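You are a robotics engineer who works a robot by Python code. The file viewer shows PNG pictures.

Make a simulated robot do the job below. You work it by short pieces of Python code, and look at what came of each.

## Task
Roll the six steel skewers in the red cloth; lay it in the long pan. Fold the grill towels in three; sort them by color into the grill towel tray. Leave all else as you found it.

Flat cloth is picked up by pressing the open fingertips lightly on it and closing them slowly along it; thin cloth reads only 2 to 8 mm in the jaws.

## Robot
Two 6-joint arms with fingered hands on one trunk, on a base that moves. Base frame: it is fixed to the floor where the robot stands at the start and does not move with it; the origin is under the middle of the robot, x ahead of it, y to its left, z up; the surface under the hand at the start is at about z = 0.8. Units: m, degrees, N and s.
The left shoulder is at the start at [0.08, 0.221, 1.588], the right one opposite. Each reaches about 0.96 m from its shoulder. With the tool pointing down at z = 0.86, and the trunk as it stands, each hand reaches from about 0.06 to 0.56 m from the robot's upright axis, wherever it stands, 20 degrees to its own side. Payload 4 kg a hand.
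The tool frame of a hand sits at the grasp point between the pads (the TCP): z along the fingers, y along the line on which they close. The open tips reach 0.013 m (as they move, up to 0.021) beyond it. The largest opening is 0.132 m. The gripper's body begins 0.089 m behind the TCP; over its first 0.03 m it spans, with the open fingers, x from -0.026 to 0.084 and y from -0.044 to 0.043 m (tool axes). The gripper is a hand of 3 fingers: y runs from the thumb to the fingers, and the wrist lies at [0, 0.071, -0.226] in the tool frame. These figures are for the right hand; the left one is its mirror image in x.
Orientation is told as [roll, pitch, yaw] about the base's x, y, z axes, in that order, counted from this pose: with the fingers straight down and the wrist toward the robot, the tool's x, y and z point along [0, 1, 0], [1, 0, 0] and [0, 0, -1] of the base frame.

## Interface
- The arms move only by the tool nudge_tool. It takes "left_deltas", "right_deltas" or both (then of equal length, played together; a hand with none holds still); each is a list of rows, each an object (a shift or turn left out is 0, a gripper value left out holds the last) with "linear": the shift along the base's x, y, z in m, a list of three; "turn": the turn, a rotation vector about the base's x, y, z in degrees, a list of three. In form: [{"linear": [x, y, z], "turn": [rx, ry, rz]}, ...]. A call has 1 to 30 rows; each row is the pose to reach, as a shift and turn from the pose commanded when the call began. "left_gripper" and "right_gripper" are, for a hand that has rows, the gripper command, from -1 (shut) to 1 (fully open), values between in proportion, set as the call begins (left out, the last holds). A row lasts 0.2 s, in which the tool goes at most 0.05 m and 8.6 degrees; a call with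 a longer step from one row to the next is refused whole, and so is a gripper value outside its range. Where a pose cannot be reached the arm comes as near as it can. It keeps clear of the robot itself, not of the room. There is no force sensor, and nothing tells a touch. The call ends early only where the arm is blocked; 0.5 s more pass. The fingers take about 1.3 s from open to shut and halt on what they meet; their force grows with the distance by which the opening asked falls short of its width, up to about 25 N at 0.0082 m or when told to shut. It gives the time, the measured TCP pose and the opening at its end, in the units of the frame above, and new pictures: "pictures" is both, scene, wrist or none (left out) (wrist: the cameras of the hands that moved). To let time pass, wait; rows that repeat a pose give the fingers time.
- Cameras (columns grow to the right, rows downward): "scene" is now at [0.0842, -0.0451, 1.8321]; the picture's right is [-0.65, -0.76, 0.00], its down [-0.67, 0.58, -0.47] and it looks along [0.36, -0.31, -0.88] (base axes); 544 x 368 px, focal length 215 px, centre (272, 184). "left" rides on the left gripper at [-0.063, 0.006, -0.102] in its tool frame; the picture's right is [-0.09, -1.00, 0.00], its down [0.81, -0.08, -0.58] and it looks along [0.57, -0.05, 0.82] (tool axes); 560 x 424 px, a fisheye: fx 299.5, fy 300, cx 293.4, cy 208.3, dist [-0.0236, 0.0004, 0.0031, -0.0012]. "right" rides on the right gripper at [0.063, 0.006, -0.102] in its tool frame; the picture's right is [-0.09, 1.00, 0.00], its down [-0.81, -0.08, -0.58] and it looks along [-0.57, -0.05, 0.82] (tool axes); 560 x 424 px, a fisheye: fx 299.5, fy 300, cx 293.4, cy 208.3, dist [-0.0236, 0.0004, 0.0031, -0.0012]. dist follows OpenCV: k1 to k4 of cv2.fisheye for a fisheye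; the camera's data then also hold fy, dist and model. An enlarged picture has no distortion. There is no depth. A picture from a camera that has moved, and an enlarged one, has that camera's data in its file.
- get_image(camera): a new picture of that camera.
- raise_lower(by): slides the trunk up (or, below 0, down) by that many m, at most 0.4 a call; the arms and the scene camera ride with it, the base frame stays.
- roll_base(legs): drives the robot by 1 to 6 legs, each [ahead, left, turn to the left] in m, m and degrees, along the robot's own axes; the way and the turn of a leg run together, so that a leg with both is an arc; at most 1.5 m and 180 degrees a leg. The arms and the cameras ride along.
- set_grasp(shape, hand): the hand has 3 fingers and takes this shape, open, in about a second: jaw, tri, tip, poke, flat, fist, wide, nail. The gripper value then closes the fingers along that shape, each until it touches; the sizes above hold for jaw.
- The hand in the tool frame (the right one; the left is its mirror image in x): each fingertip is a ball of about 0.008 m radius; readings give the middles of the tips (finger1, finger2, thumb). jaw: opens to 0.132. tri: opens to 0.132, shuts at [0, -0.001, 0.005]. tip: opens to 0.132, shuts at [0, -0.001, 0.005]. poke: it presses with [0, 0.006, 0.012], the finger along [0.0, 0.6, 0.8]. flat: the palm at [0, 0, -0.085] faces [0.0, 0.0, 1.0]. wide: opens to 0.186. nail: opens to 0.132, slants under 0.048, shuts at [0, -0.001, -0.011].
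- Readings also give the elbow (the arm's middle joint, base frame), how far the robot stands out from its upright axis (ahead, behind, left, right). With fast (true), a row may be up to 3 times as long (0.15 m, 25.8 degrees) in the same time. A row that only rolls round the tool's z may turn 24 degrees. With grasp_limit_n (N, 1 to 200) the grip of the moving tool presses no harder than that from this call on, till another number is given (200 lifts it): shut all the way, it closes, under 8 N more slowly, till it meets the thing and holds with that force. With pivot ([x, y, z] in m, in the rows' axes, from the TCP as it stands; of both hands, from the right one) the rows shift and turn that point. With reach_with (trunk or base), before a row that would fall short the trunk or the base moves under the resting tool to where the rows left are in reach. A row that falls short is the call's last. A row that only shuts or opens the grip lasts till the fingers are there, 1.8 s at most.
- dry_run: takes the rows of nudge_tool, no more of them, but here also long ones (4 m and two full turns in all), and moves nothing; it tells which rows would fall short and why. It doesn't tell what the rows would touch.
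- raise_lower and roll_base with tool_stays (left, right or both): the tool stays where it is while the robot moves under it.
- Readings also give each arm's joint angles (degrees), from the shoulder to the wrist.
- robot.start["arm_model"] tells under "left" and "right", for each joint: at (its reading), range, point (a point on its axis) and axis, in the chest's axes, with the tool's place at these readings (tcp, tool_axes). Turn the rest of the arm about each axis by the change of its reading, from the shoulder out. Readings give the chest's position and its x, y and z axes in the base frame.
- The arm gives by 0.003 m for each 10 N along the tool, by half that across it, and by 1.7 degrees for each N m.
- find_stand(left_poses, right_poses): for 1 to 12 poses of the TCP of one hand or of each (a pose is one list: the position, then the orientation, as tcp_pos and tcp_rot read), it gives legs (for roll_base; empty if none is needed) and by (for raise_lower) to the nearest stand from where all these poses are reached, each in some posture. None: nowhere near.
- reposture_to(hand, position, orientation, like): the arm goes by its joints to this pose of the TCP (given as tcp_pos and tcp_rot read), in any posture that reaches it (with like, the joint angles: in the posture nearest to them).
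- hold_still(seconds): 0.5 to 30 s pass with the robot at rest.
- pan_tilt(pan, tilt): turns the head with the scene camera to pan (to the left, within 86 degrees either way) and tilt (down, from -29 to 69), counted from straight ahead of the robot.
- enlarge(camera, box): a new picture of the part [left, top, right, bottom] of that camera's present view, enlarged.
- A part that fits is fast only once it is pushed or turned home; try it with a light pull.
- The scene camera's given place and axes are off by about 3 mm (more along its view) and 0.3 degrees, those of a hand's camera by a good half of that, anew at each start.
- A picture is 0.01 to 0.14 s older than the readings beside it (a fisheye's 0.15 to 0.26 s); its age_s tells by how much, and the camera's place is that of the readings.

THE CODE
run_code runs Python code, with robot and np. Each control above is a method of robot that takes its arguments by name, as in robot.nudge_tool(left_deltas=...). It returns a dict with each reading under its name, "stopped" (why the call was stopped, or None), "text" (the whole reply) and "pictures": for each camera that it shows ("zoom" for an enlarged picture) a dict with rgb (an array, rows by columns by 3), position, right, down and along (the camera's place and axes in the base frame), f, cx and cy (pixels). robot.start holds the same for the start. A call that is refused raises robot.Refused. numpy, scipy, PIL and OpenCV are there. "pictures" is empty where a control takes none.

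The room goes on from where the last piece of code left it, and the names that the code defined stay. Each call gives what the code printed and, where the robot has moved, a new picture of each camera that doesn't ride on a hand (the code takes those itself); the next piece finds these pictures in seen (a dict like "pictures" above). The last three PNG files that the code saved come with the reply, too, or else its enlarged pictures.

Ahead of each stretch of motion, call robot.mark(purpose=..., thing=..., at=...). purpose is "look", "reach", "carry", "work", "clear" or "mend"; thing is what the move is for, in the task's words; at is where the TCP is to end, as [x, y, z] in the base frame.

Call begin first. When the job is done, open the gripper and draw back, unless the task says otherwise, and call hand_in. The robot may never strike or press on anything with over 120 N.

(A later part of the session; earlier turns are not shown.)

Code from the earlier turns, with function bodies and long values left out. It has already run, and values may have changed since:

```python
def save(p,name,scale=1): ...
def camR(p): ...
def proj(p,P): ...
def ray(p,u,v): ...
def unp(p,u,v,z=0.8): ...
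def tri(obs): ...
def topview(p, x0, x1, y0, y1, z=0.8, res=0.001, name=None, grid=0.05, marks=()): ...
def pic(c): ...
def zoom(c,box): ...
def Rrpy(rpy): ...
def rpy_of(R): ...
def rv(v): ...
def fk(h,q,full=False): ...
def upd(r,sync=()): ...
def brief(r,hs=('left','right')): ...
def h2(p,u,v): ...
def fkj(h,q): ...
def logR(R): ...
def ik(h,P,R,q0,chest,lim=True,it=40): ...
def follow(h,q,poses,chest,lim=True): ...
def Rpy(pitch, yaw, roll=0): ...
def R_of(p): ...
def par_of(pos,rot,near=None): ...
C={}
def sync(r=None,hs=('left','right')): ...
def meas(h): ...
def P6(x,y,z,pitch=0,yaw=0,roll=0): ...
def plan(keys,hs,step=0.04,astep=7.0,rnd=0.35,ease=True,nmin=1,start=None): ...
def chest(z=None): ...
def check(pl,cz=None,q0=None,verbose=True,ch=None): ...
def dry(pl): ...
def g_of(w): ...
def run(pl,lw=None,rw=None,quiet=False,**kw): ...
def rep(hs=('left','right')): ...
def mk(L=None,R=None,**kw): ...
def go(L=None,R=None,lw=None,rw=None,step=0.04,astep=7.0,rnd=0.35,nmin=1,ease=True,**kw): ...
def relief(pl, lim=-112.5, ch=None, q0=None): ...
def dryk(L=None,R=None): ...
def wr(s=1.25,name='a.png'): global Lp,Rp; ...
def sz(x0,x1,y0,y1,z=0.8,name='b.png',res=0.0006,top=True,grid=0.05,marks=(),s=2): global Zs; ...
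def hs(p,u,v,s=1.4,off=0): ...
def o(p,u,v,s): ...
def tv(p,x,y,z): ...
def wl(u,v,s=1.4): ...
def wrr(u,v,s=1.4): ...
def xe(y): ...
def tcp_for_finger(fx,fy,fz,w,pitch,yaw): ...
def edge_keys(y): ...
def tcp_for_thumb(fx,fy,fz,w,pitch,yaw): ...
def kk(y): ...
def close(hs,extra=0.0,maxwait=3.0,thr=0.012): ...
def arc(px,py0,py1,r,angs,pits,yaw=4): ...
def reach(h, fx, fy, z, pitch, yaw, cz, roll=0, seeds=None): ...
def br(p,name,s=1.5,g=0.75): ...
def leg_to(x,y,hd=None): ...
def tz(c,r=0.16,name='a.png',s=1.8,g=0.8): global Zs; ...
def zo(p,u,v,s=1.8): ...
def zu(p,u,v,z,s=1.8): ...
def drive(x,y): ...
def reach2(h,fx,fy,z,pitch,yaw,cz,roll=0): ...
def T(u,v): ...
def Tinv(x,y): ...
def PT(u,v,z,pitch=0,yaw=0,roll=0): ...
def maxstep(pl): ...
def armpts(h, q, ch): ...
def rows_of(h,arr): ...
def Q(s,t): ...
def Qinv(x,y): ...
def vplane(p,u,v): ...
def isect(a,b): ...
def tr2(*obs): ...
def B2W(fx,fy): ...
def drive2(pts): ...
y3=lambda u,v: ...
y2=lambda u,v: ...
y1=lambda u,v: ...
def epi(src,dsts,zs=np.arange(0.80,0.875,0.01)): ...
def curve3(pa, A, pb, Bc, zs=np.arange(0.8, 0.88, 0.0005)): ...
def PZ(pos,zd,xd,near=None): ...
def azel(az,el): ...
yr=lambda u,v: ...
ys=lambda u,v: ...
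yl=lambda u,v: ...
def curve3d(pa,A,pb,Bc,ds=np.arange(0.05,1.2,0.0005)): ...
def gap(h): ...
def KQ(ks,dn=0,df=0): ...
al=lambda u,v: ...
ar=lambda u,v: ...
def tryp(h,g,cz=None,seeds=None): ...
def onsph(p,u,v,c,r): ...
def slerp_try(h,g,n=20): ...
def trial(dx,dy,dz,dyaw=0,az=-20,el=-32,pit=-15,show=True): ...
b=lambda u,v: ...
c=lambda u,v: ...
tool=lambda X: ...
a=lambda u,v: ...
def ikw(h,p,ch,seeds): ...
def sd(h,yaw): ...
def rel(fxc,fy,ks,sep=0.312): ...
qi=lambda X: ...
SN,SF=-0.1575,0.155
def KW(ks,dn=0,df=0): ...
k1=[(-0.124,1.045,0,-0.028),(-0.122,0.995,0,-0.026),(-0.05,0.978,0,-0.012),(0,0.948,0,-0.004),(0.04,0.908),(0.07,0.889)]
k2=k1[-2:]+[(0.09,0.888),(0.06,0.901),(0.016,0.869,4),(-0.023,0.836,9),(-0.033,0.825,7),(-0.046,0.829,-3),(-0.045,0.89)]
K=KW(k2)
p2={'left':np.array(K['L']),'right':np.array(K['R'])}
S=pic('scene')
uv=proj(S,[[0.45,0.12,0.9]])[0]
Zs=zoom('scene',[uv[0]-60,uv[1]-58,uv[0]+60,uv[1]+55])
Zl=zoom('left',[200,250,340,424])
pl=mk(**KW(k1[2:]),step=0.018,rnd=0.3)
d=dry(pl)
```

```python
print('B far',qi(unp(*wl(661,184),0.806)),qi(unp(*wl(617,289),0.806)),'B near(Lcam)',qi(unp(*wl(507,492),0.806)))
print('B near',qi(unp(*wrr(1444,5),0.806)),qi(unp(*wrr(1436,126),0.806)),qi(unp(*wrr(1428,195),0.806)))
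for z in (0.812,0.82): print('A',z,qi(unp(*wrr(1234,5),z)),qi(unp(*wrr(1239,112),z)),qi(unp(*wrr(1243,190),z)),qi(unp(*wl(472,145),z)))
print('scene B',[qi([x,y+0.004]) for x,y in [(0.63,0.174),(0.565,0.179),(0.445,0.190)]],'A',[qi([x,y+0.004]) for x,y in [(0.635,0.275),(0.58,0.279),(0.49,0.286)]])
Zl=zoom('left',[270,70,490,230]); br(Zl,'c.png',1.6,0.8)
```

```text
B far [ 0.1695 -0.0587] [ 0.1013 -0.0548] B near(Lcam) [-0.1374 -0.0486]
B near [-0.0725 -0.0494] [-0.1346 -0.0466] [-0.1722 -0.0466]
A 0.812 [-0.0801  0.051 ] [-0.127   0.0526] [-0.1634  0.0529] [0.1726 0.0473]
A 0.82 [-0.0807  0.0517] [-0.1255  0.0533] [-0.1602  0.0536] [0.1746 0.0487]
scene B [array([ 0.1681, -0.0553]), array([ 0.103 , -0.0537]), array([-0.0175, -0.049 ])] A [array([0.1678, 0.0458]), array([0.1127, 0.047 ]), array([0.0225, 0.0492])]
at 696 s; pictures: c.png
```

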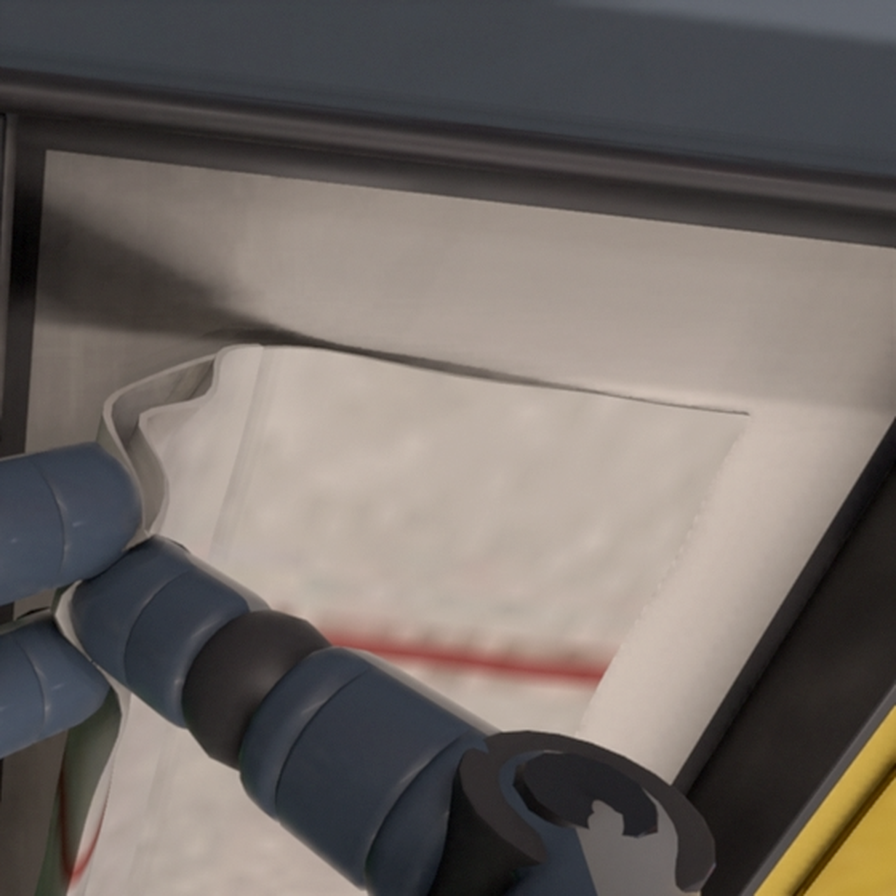

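```python
K=KW([(0.053,0.901),(0.016,0.869,4),(-0.023,0.836,9)],dn=-0.001,df=-0.008)
K['L'][0]=KW([(0.053,0.901)])['L'][0]
pl=mk(**K,step=0.014,rnd=0.3); check(pl); d=dry(pl); assert 'short' not in d, d
robot.mark(purpose='work',thing='white grill towel: fold it in three into the white compartment',at=[float(v) for v in K['L'][-1][:3]])
run(pl)
wr(1.4,'a.png')
sz(0.22,0.72,0.0,0.45,z=0.812,name='b.png',res=0.0005)
Zl=zoom('left',[150,50,400,250]); br(Zl,'c.png',1.8,0.8)
```

```text
left n 10 bad [] min [ -8.  26.   0.  42.  33. -89.  83.] max [  6.  31.   0.  60.  40. -71.  89.] maxstep 4.0
right n 10 bad [] min [-58.  -7.   0.  88.  24. -61. 117.] max [-46.   5.   0.  91.  43. -52. 141.] maxstep 4.0
t698.8 left [ 0.6199  0.2041  0.8355 -0.143  87.2353  9.1038] err mm [ 1.7  1.2 -0.5] w 0.0001 tipz [0.0059, 0.0054, 0.0032] chest 1.5069
t698.8 right [  0.3074   0.227    0.8361  -0.1851 -93.0618   9.0031] err mm [0.9 0.7 0.1] w 0.0000 tipz [0.006, 0.0053, 0.004] chest 1.5069
at 699 s; pictures: scene, a.png, b.png, c.png
```

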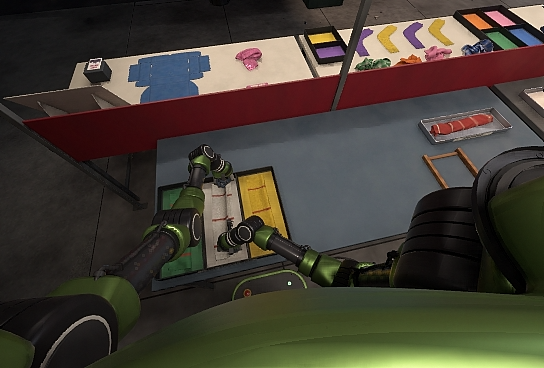

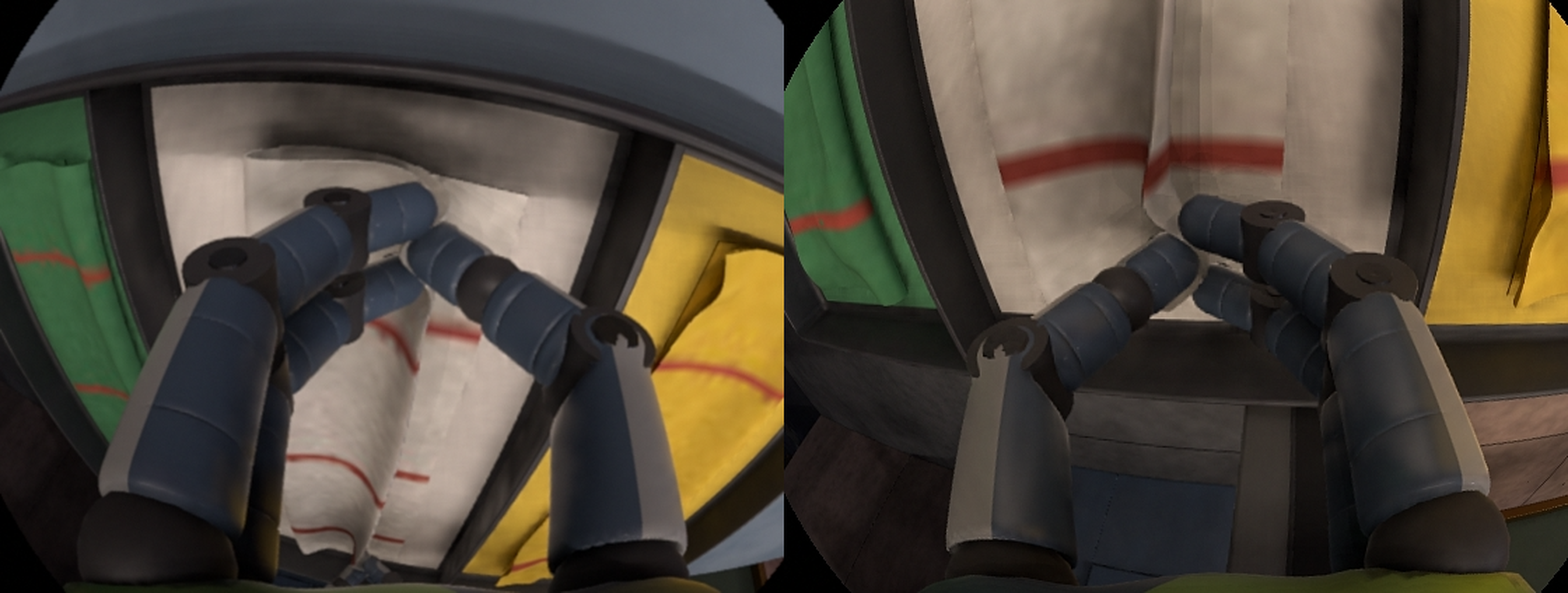

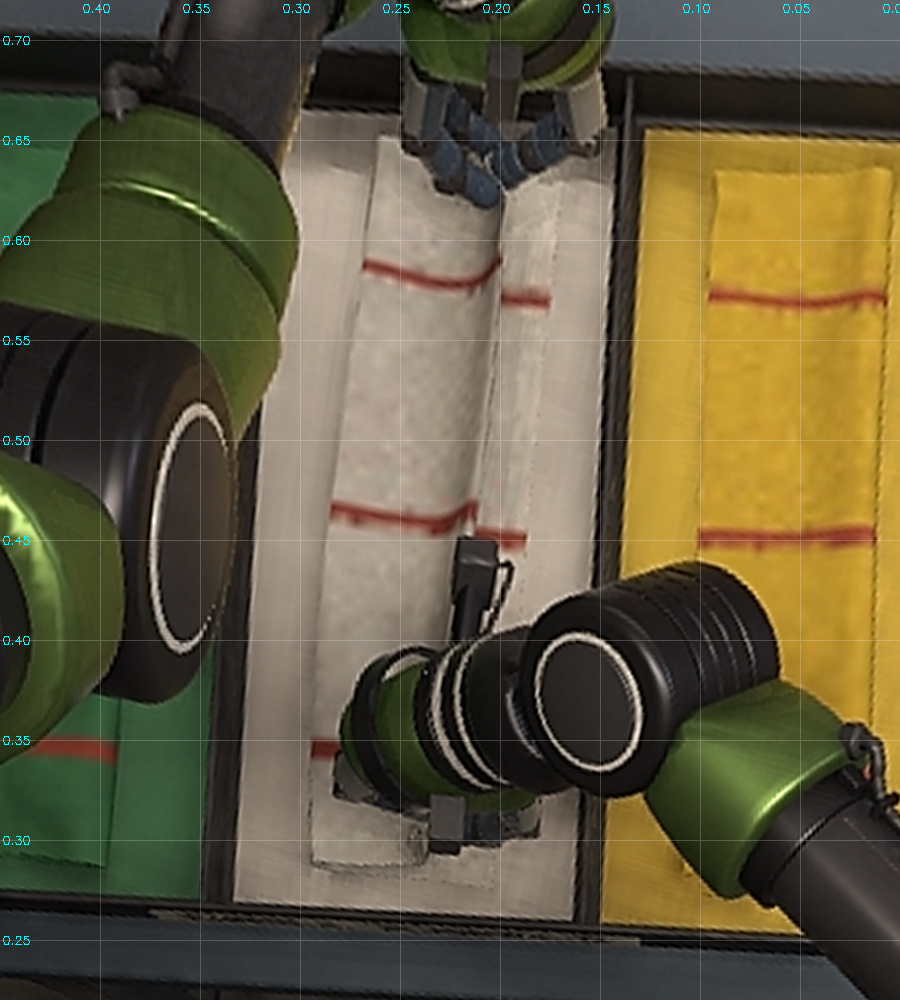

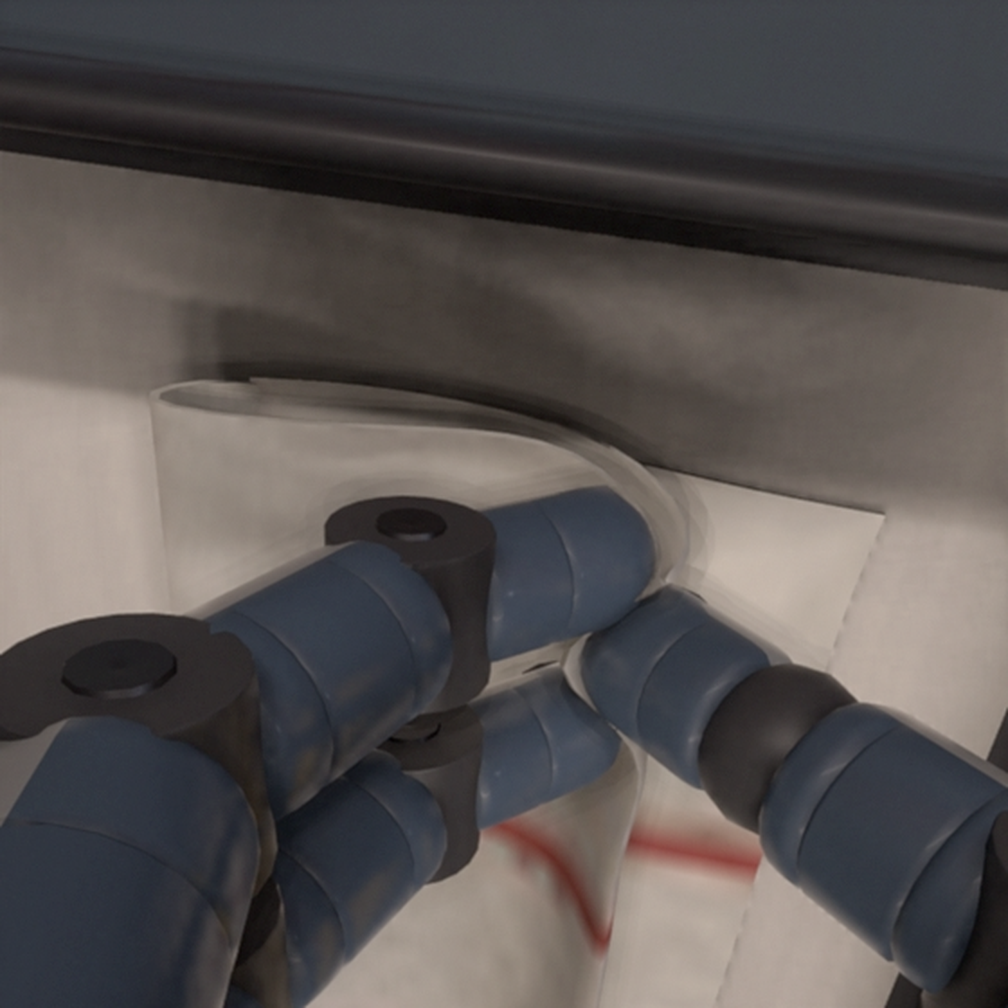

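```python
def KW2(kl,kr): return dict(L=KW(kl)['L'],R=KW(kr)['R'])
K=KW2([(-0.039,0.826,2)],[(-0.034,0.825,5)])
pl=mk(**K,step=0.008,astep=3); d=dry(pl); assert 'short' not in d, d
run(pl)
robot.mark(purpose='clear',thing='white grill towel',at=[float(v) for v in list(Q(SF,-0.045))+[0.89]])
go(L=[C['left']],R=[C['right']],lw=0.021,rw=0.021)
wr(1.4,'b.png')
K=KW2([(-0.047,0.831,-8),(-0.052,0.846,-6),(-0.046,0.895,0)],[(-0.045,0.830,-6),(-0.050,0.846,-4),(-0.045,0.895,0)])
pl=mk(**K,step=0.012,astep=4,rnd=0.25); d=dry(pl); assert 'short' not in d, d
run(pl)
wr(1.4,'a.png')
sz(0.22,0.72,0.0,0.45,z=0.812,name='c.png',res=0.0005)
```

```text
t700.1 left [ 0.6187  0.1952  0.827   0.0168 87.2012  1.7029] err mm [1.  0.3 1. ] w 0.0001 tipz [0.0059, 0.0054, 0.0032] chest 1.5069
t700.1 right [  0.3059   0.2181   0.8255  -0.0811 -93.0872   5.2032] err mm [-0.   1.8  0.5] w 0.0000 tipz [0.006, 0.0053, 0.004] chest 1.5069
t702.2 left [ 0.6174  0.1956  0.8259 -0.086  87.1013  1.6978] err mm [-0.3  0.7 -0.1] w 0.0206 tipz [0.006, 0.0061, 0.0041] chest 1.5068
t702.2 right [  0.3058   0.2182   0.8256  -0.0811 -93.0872   5.2032] err mm [-0.1  1.9  0.6] w 0.0218 tipz [0.0046, 0.0053, 0.0035] chest 1.5068
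t704.8 left [ 0.6172  0.1904  0.8957 -0.2048 87.1     0.0898] err mm [-0.2  2.4  0.7] w 0.0206 tipz [0.006, 0.0061, 0.0041] chest 1.5069
t704.8 right [  0.3066   0.2061   0.8962   0.1054 -93.2     -0.0943] err mm [1.2 0.8 1.2] w 0.0219 tipz [0.0046, 0.0053, 0.0035] chest 1.5069
at 705 s; pictures: scene, b.png, a.png, c.png
```

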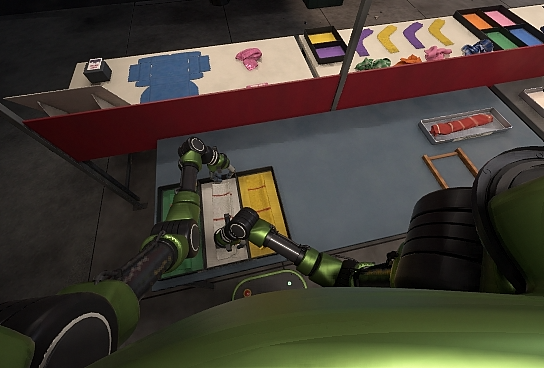

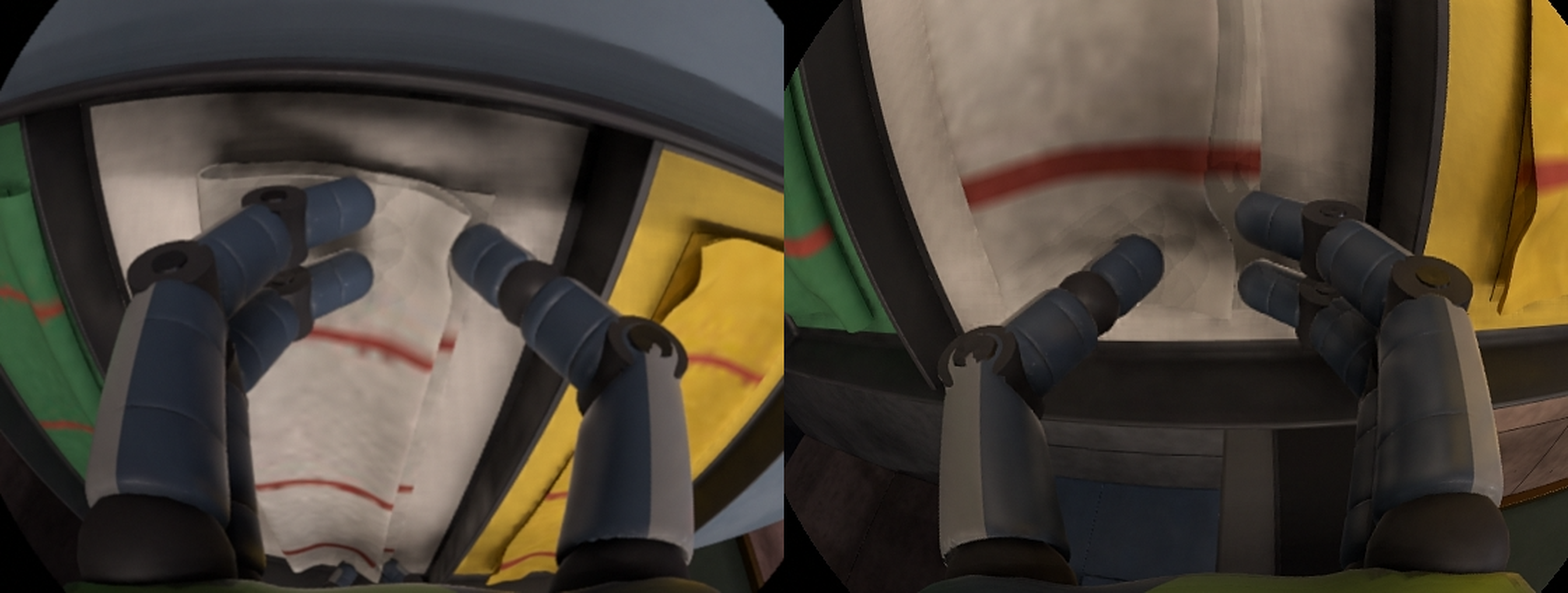

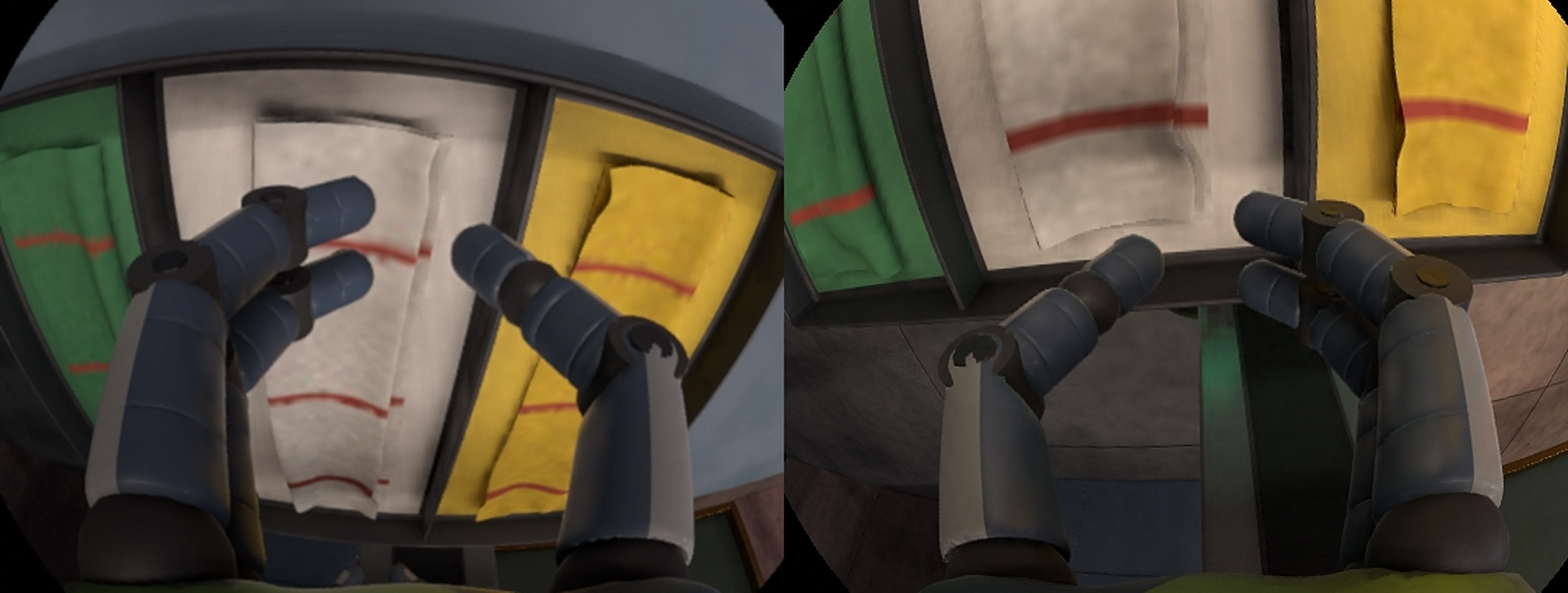

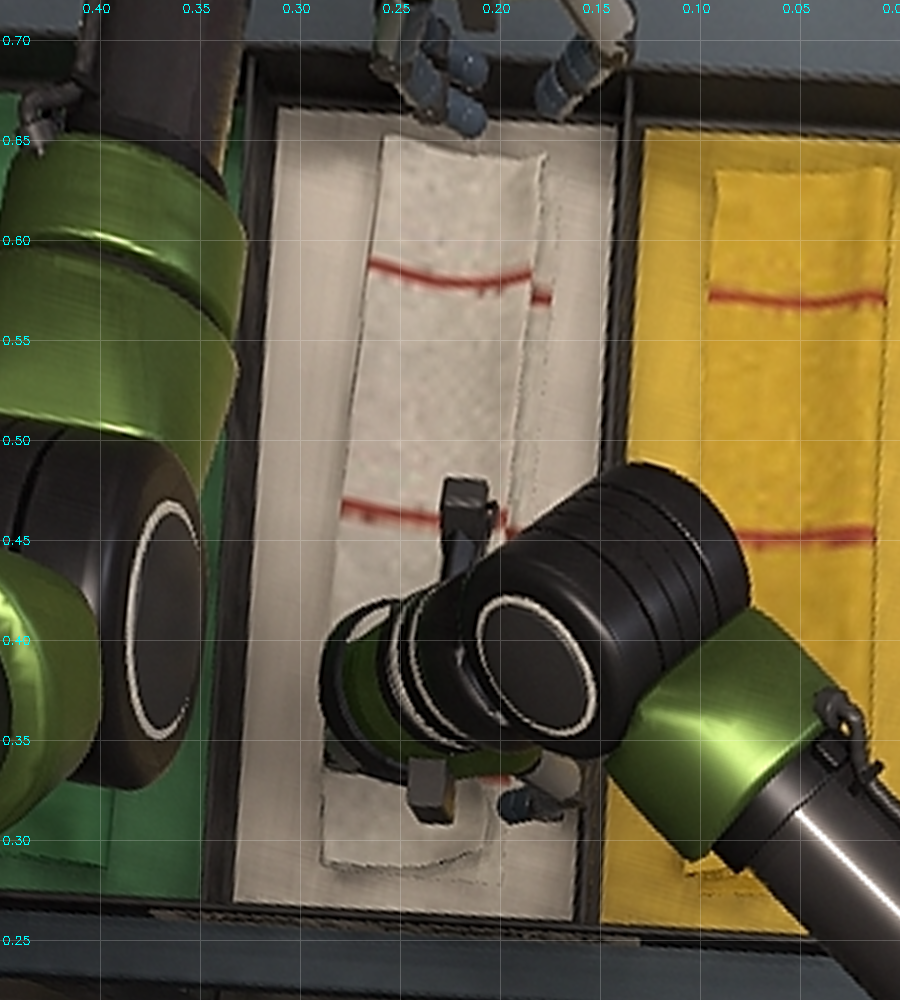

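```python
Zl=zoom('left',[160,50,350,200]); br(Zl,'a.png',1.8,0.9)
Zr=zoom('right',[120,20,330,200]); br(Zr,'b.png',1.8,0.8)
Zl2=zoom('left',[160,250,320,400]); br(Zl2,'c.png',1.6,0.9)
```

```text
at 705 s; pictures: a.png, b.png, c.png
```

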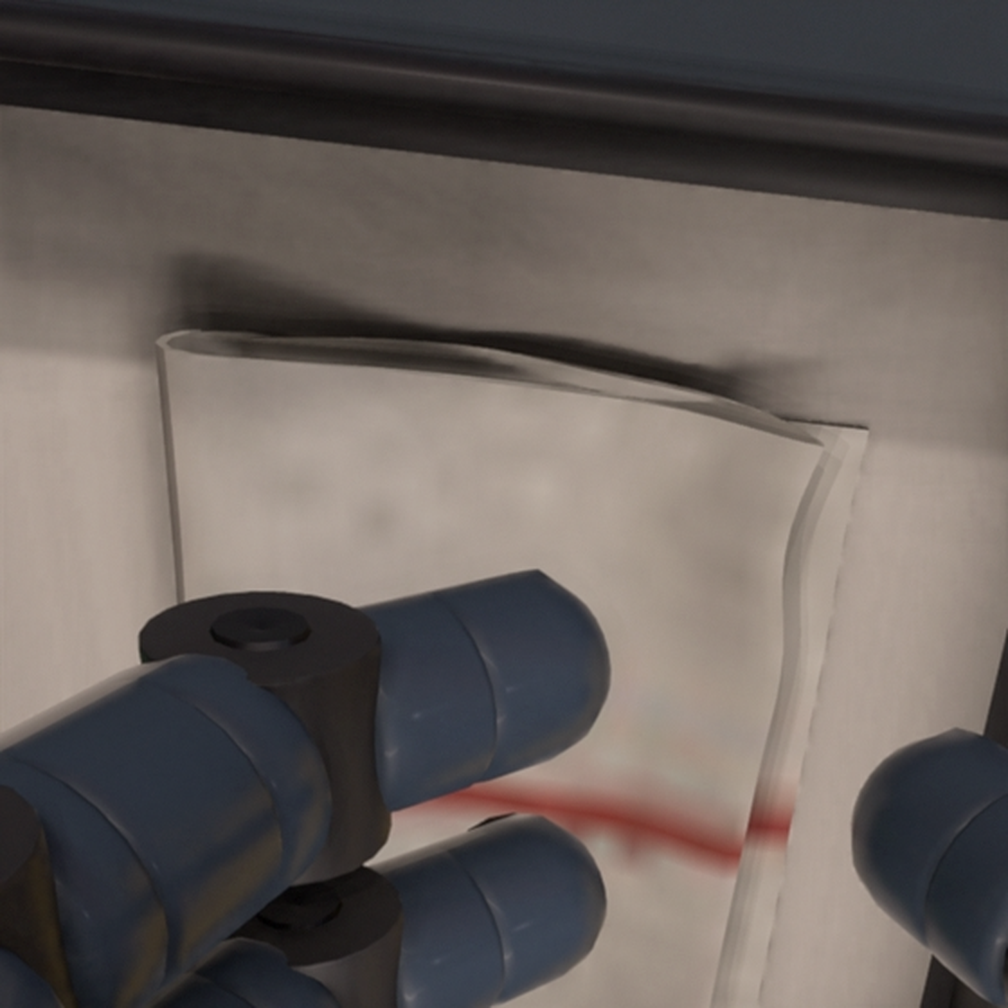

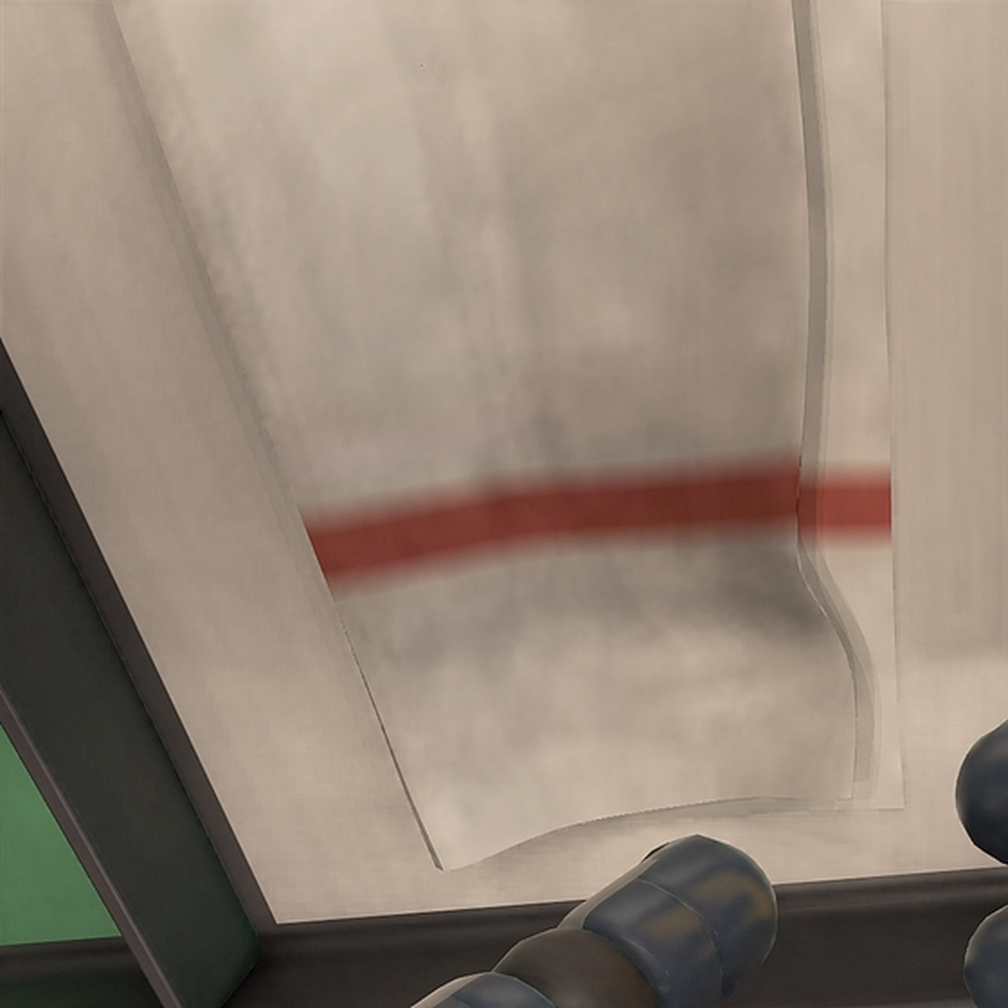

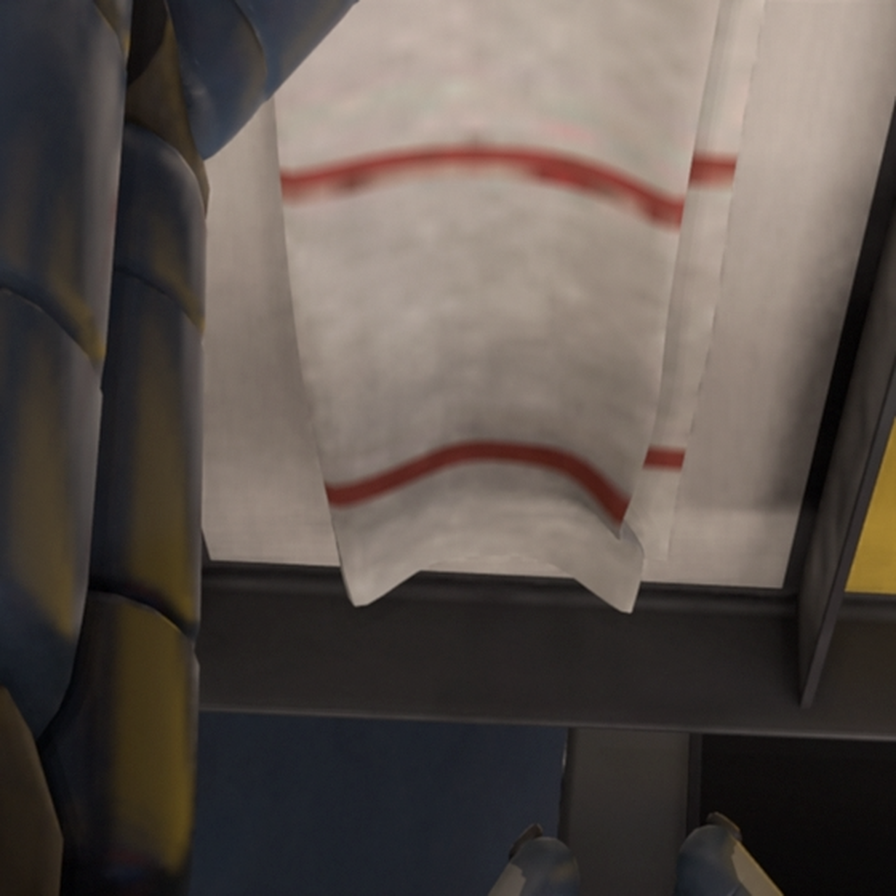

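```python
b=lambda u,v: zo(Zr,u,v,1.8); c=lambda u,v: zo(Zl2,u,v,1.6)
for n,o in [('fold1 corner',(b(442,868),c(358,606))),('fold2 corner',(b(855,800),c(630,612))),('stripe fold2',(b(797,495),c(622,515))),('stripe fold1',(b(318,555),c(330,495))),('stripe mid',(b(560,510),c(485,450))),('stripe hem',(b(890,505),c(683,459)))]:
    X,e=tri(list(o)); print(n,X.round(4),np.round(e,1),qi(X))
print('yellow',tr2(wrr(1401,108),wl(487,494)),tr2(wrr(1395,214),wl(477,521)))
```

```text
fold1 corner [0.2829 0.2887 0.8231] [0.9 0.8] [-0.1843  0.0371]
fold2 corner [0.2862 0.2106 0.8247] [4.4 3.2] [-0.177  -0.0407]
stripe fold2 [0.3375 0.2121 0.8239] [5.3 3.6] [-0.1258 -0.0365]
stripe fold1 [0.3394 0.2887 0.8212] [2.1 1.6] [-0.1279  0.04  ]
stripe mid [0.3381 0.2516 0.8078] [0.3 0.1] [-0.1273  0.003 ]
stripe hem [0.3301 0.1976 0.8046] [3.1 2.1] [-0.1324 -0.0514]
yellow (array([0.331, 0.107, 0.818]), array([1.5, 0.7])) (array([0.277, 0.109, 0.822]), array([0.1, 0. ]))
at 705 s; pictures: none, as the robot has not moved
```

```python
Lk=[P6(0.57,0.27,0.99,-5,75),P6(0.42,0.54,1.06,-15,45)]
Rk=[P6(0.32,0.13,0.99,-5,-80),P6(0.36,-0.16,1.06,-15,-45)]
pl=mk(L=Lk,R=Rk,step=0.04,astep=7); check(pl); d=dry(pl); print(d); assert 'short' not in d
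robot.mark(purpose='clear',thing='white grill towel',at=[0.42,0.54,1.06])
run(pl,lw=0.132,rw=0.132)
upd(robot.hold_still(seconds=0.5))
sz(0.20,0.72,-0.10,0.56,z=0.812,name='a.png',res=0.0006)
S=pic('scene'); br(S,'b.png',2.2,0.8)
Zp=zoom('scene',[405,95,525,200]); br(Zp,'c.png',2.2,0.8)
```

```text
left n 13 bad [(5, np.float64(0.0229)), (6, np.float64(0.0529)), (7, np.float64(0.0844)), (8, np.float64(0.1172)), (9, np.float64(0.1509)), (10, np.float64(0.1847)), (11, np.float64(0.2166)), (12, np.float64(0.2281))] min [  -4.    8.    0.   66.   28. -115.   24.] max [ 45.  24.   0. 123.  41. -87.  91.] maxstep 11.0
right n 13 bad [(7, np.float64(0.0087)), (8, np.float64(0.0473)), (9, np.float64(0.0881)), (10, np.float64(0.1296)), (11, np.float64(0.1699)), (12, np.float64(0.1851))] min [ -46.  -14.    0.  106.   30. -115.   45.] max [ 22.  -4.   0. 134.  41. -70. 129.] maxstep 9.0
left hand would fall short: row 6, 7, 8, 9, 10, 11, 12, 13 (row 6: joint 5 at its end (1 is at the shoulder); short by 0.026 m and 3.0 degrees; no clear posture reaches the last pose from here; it does with the base 0.0 m ahead and 0.45 to the left; with reach_with the robot looks for a place from which the rows are in reach)
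right hand would fall short: row 8, 9, 10, 11, 12, 13 (row 8: joint 5 at its end (1 is at the shoulder); short by 0.004 m and 1.0 degrees; no clear posture reaches the last pose from here; it does with the base 0.318 m ahead and -0.318 to the left; it does with the tool turned by [-21.0, -21.0, -6.0] degrees about the base axes; with reach_with the robot looks for a place from which the rows are in reach)
left fingertips at the last pose, as now bent (base frame): [[0.443, 0.546, 1.06], [0.426, 0.563, 1.055], [0.407, 0.527, 1.053]]
right fingertips at the last pose, as now bent (base frame): [[0.384, -0.163, 1.061], [0.367, -0.18, 1.057], [0.349, -0.145, 1.053]]
Traceback (most recent call last):
  File "code243", line 3, in <module>
    pl=mk(L=Lk,R=Rk,step=0.04,astep=7); check(pl); d=dry(pl); print(d); assert 'short' not in d
                                                                               ^^^^^^^^^^^^^^^^
AssertionError
at 705 s; pictures: scene
```

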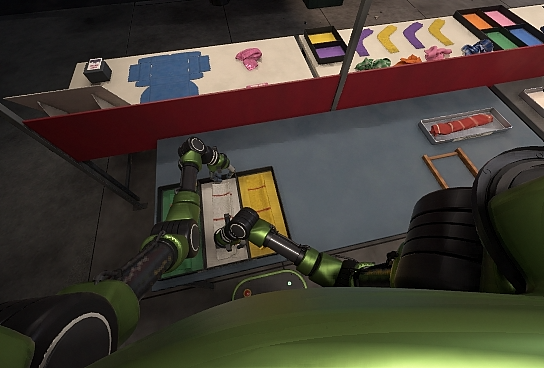

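```python
Lk=[P6(0.57,0.26,0.975,-6,90),P6(0.42,0.52,1.01,-15,100)]
Rk=[P6(0.32,0.13,0.975,-6,-95),P6(0.35,-0.15,1.01,-15,-105)]
pl=mk(L=Lk,R=Rk,step=0.04,astep=7); check(pl); d=dry(pl); print(d); assert 'short' not in d
robot.mark(purpose='clear',thing='white grill towel',at=[0.42,0.52,1.01])
run(pl,lw=0.132,rw=0.132)
upd(robot.hold_still(seconds=0.5))
sz(0.20,0.72,-0.10,0.56,z=0.812,name='a.png',res=0.0006)
S=pic('scene'); br(S,'b.png',2.2,0.8)
Zp=zoom('scene',[405,95,525,200]); br(Zp,'c.png',2.2,0.8)
```

```text
left n 12 bad [(10, np.float64(0.008)), (11, np.float64(0.015))] min [  -4.   -2.    0.   67.   40. -115.   73.] max [ 47.  22.   0. 114.  49. -85.  96.] maxstep 12.0
right n 12 bad [] min [ -46.  -24.    0.  106.   28. -104.   84.] max [ 26.  -9.   0. 132.  48. -68. 132.] maxstep 9.0
left hand would fall short: row 11, 12 (row 11: joint 5 at its end (1 is at the shoulder); short by 0.011 m and 0.0 degrees; the last pose is in reach with the trunk moved by 0.05 m; with reach_with the robot looks for a place from which the rows are in reach)
left fingertips at the last pose, as now bent (base frame): [[0.43, 0.542, 1.007], [0.407, 0.537, 1.001], [0.424, 0.502, 1.007]]
right fingertips at the last pose, as now bent (base frame): [[0.359, -0.17, 1.007], [0.336, -0.163, 1.001], [0.357, -0.13, 1.008]]
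Traceback (most recent call last):
  File "code244", line 3, in <module>
    pl=mk(L=Lk,R=Rk,step=0.04,astep=7); check(pl); d=dry(pl); print(d); assert 'short' not in d
                                                                               ^^^^^^^^^^^^^^^^
AssertionError
at 705 s; pictures: scene
```

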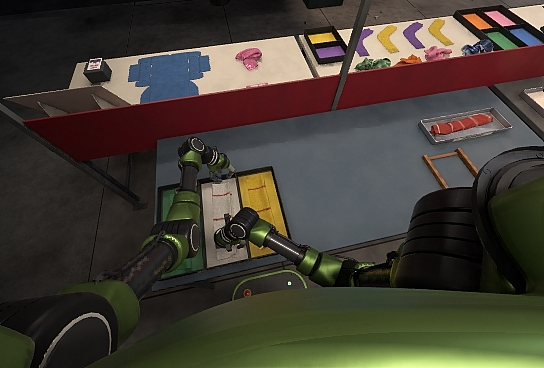

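```python
Lk=[P6(0.57,0.26,0.975,-6,93),P6(0.40,0.52,1.01,-15,120)]
pl=mk(L=Lk,R=Rk,step=0.04,astep=7); check(pl); d=dry(pl); print(d); assert 'short' not in d
robot.mark(purpose='clear',thing='white grill towel',at=[0.40,0.52,1.01])
run(pl,lw=0.132,rw=0.132)
upd(robot.hold_still(seconds=0.5))
sz(0.20,0.72,-0.10,0.56,z=0.812,name='a.png',res=0.0006)
S=pic('scene'); br(S,'b.png',2.2,0.8)
Zp=zoom('scene',[405,95,525,200]); br(Zp,'c.png',2.2,0.8)
```

```text
left n 12 bad [] min [  -4.   -8.    0.   68.   39. -108.   86.] max [ 51.  22.   0. 119.  52. -85.  99.] maxstep 12.0
right n 12 bad [] min [ -46.  -24.    0.  106.   28. -104.   84.] max [ 26.  -9.   0. 132.  48. -68. 132.] maxstep 9.0
every row is in reach
left fingertips at the last pose, as now bent (base frame): [[0.402, 0.544, 1.005], [0.383, 0.531, 0.999], [0.411, 0.504, 1.009]]
right fingertips at the last pose, as now bent (base frame): [[0.359, -0.17, 1.007], [0.336, -0.163, 1.001], [0.357, -0.13, 1.008]]
t707.7 left [  0.4009   0.5226   1.0109 -15.1974 119.8655  -0.1135] err mm [0.9 2.6 0.9] w 0.1320 tipz [0.0049, 0.0048, 0.0038] chest 1.5075
t707.7 right [   0.3495   -0.1478    1.0099  -15.1262 -105.0985    0.106 ] err mm [-0.5  2.2 -0.1] w 0.1318 tipz [0.0052, 0.0059, 0.0044] chest 1.5075
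at 708 s; pictures: scene, a.png, b.png, c.png
```

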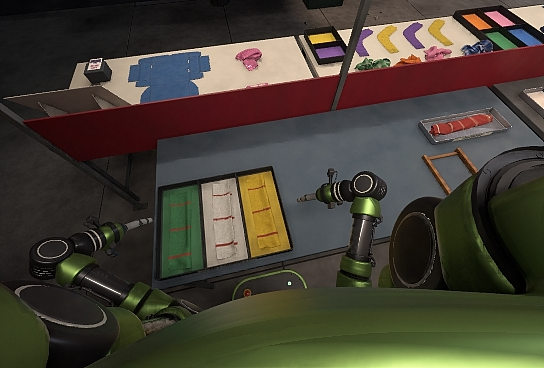

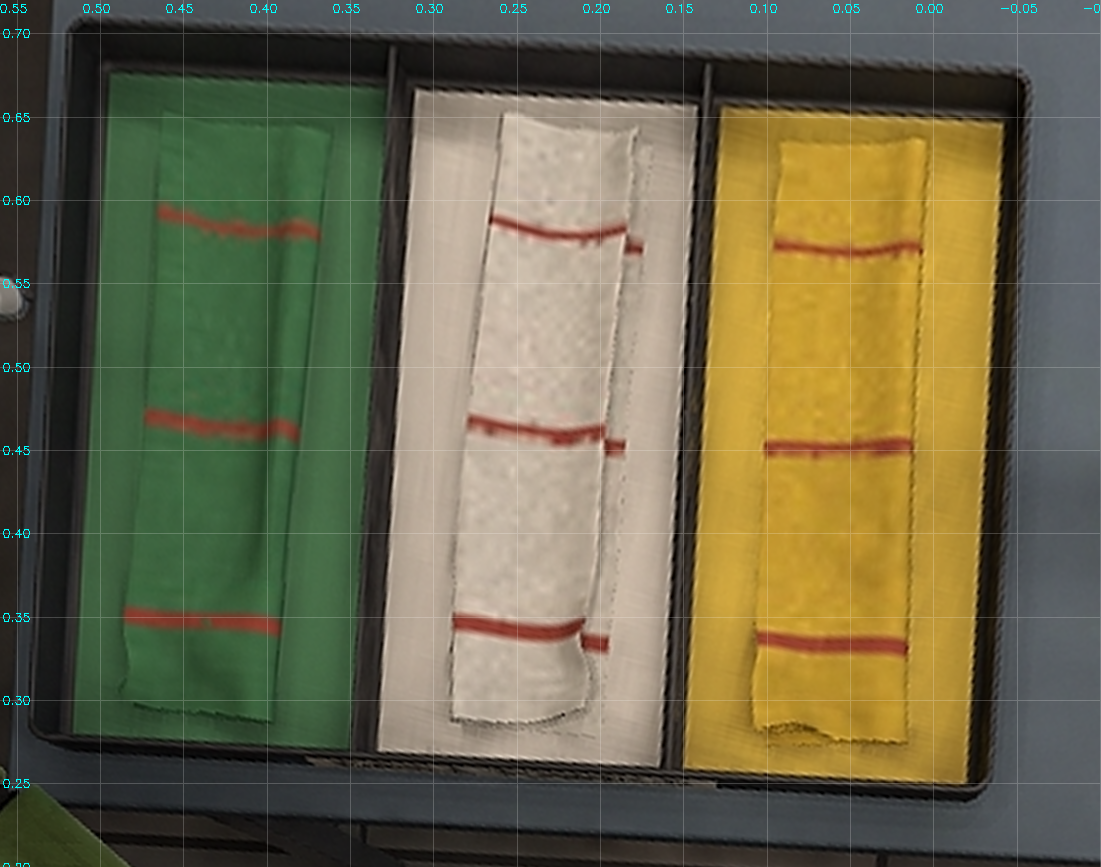

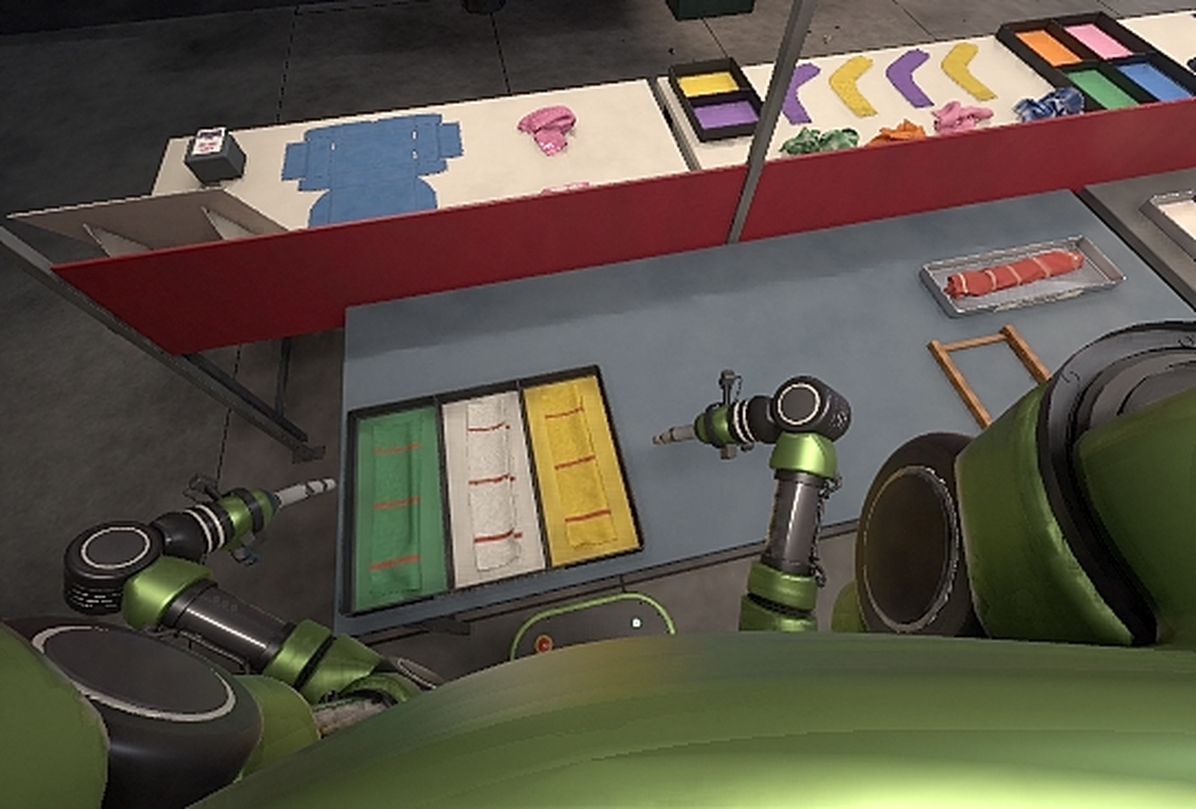

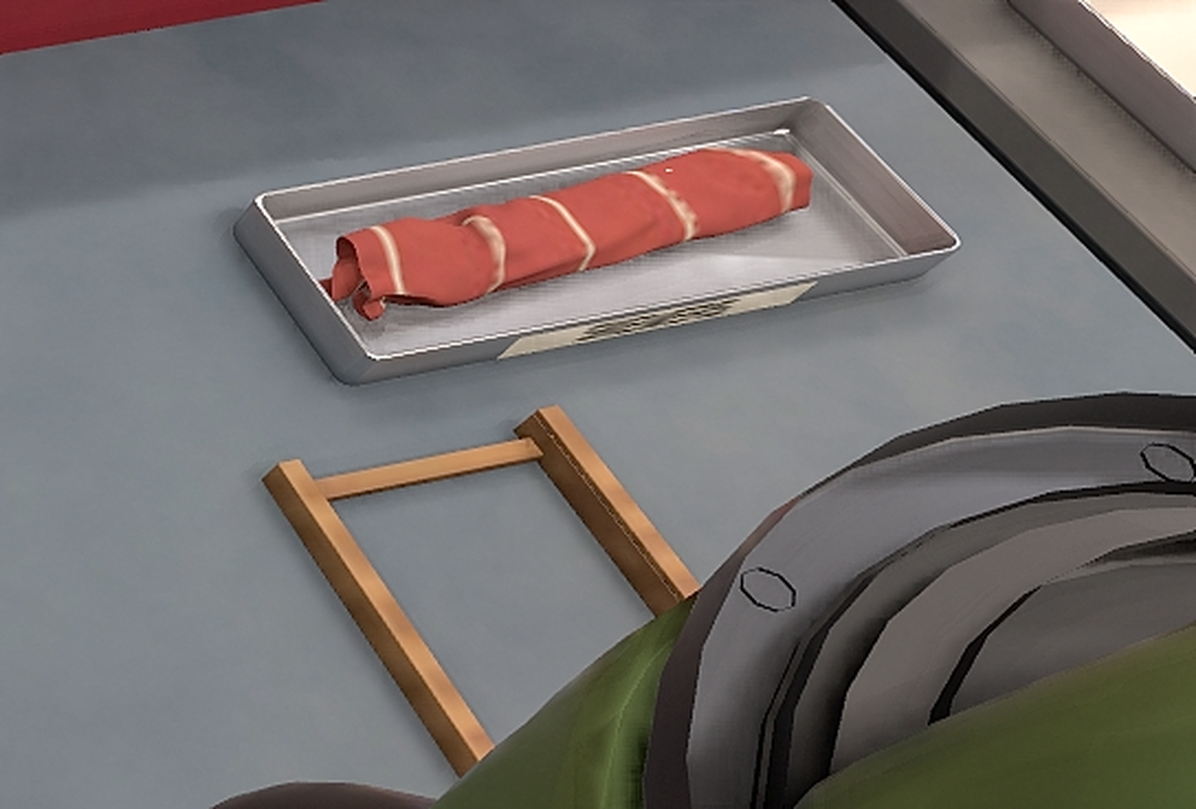

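```python
u=(668+0.5)/2.2; v=(170+0.5)/2.2
X=unp(Zp,u,v,0.85); print(X)
S=pic('scene'); uv=proj(S,[X])[0]
Z1=zoom('scene',[uv[0]-44,uv[1]-22,uv[0]+26,uv[1]+24]); br(Z1,'a.png',2.6,0.85)
```

```text
[ 0.6569 -1.2485  0.85  ]
at 708 s; pictures: a.png
```

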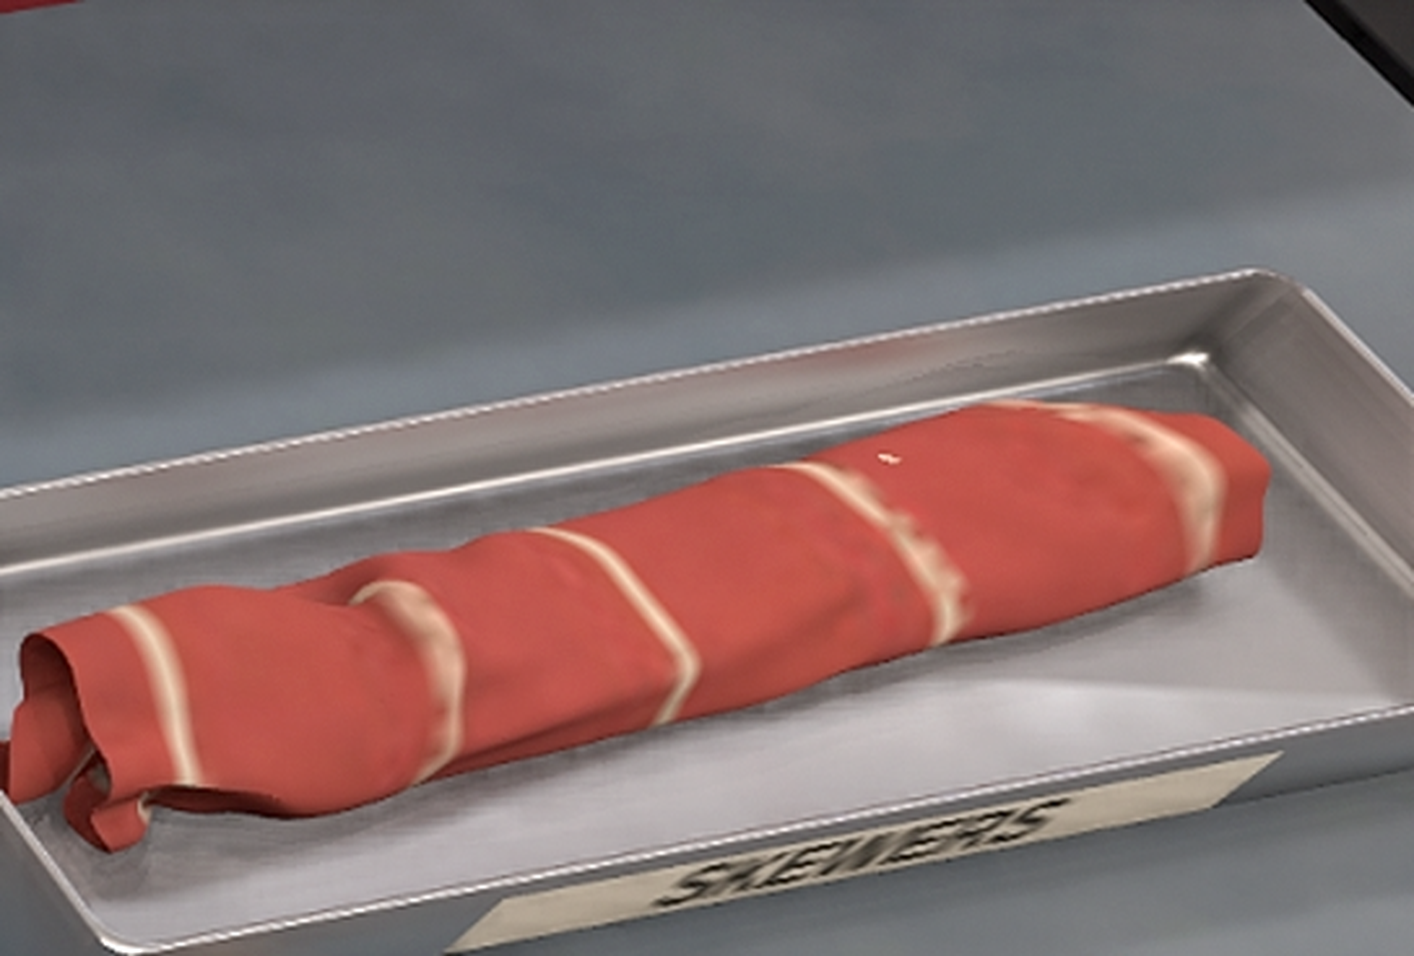

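Request:
hand_in()

```text
Handed in.
```

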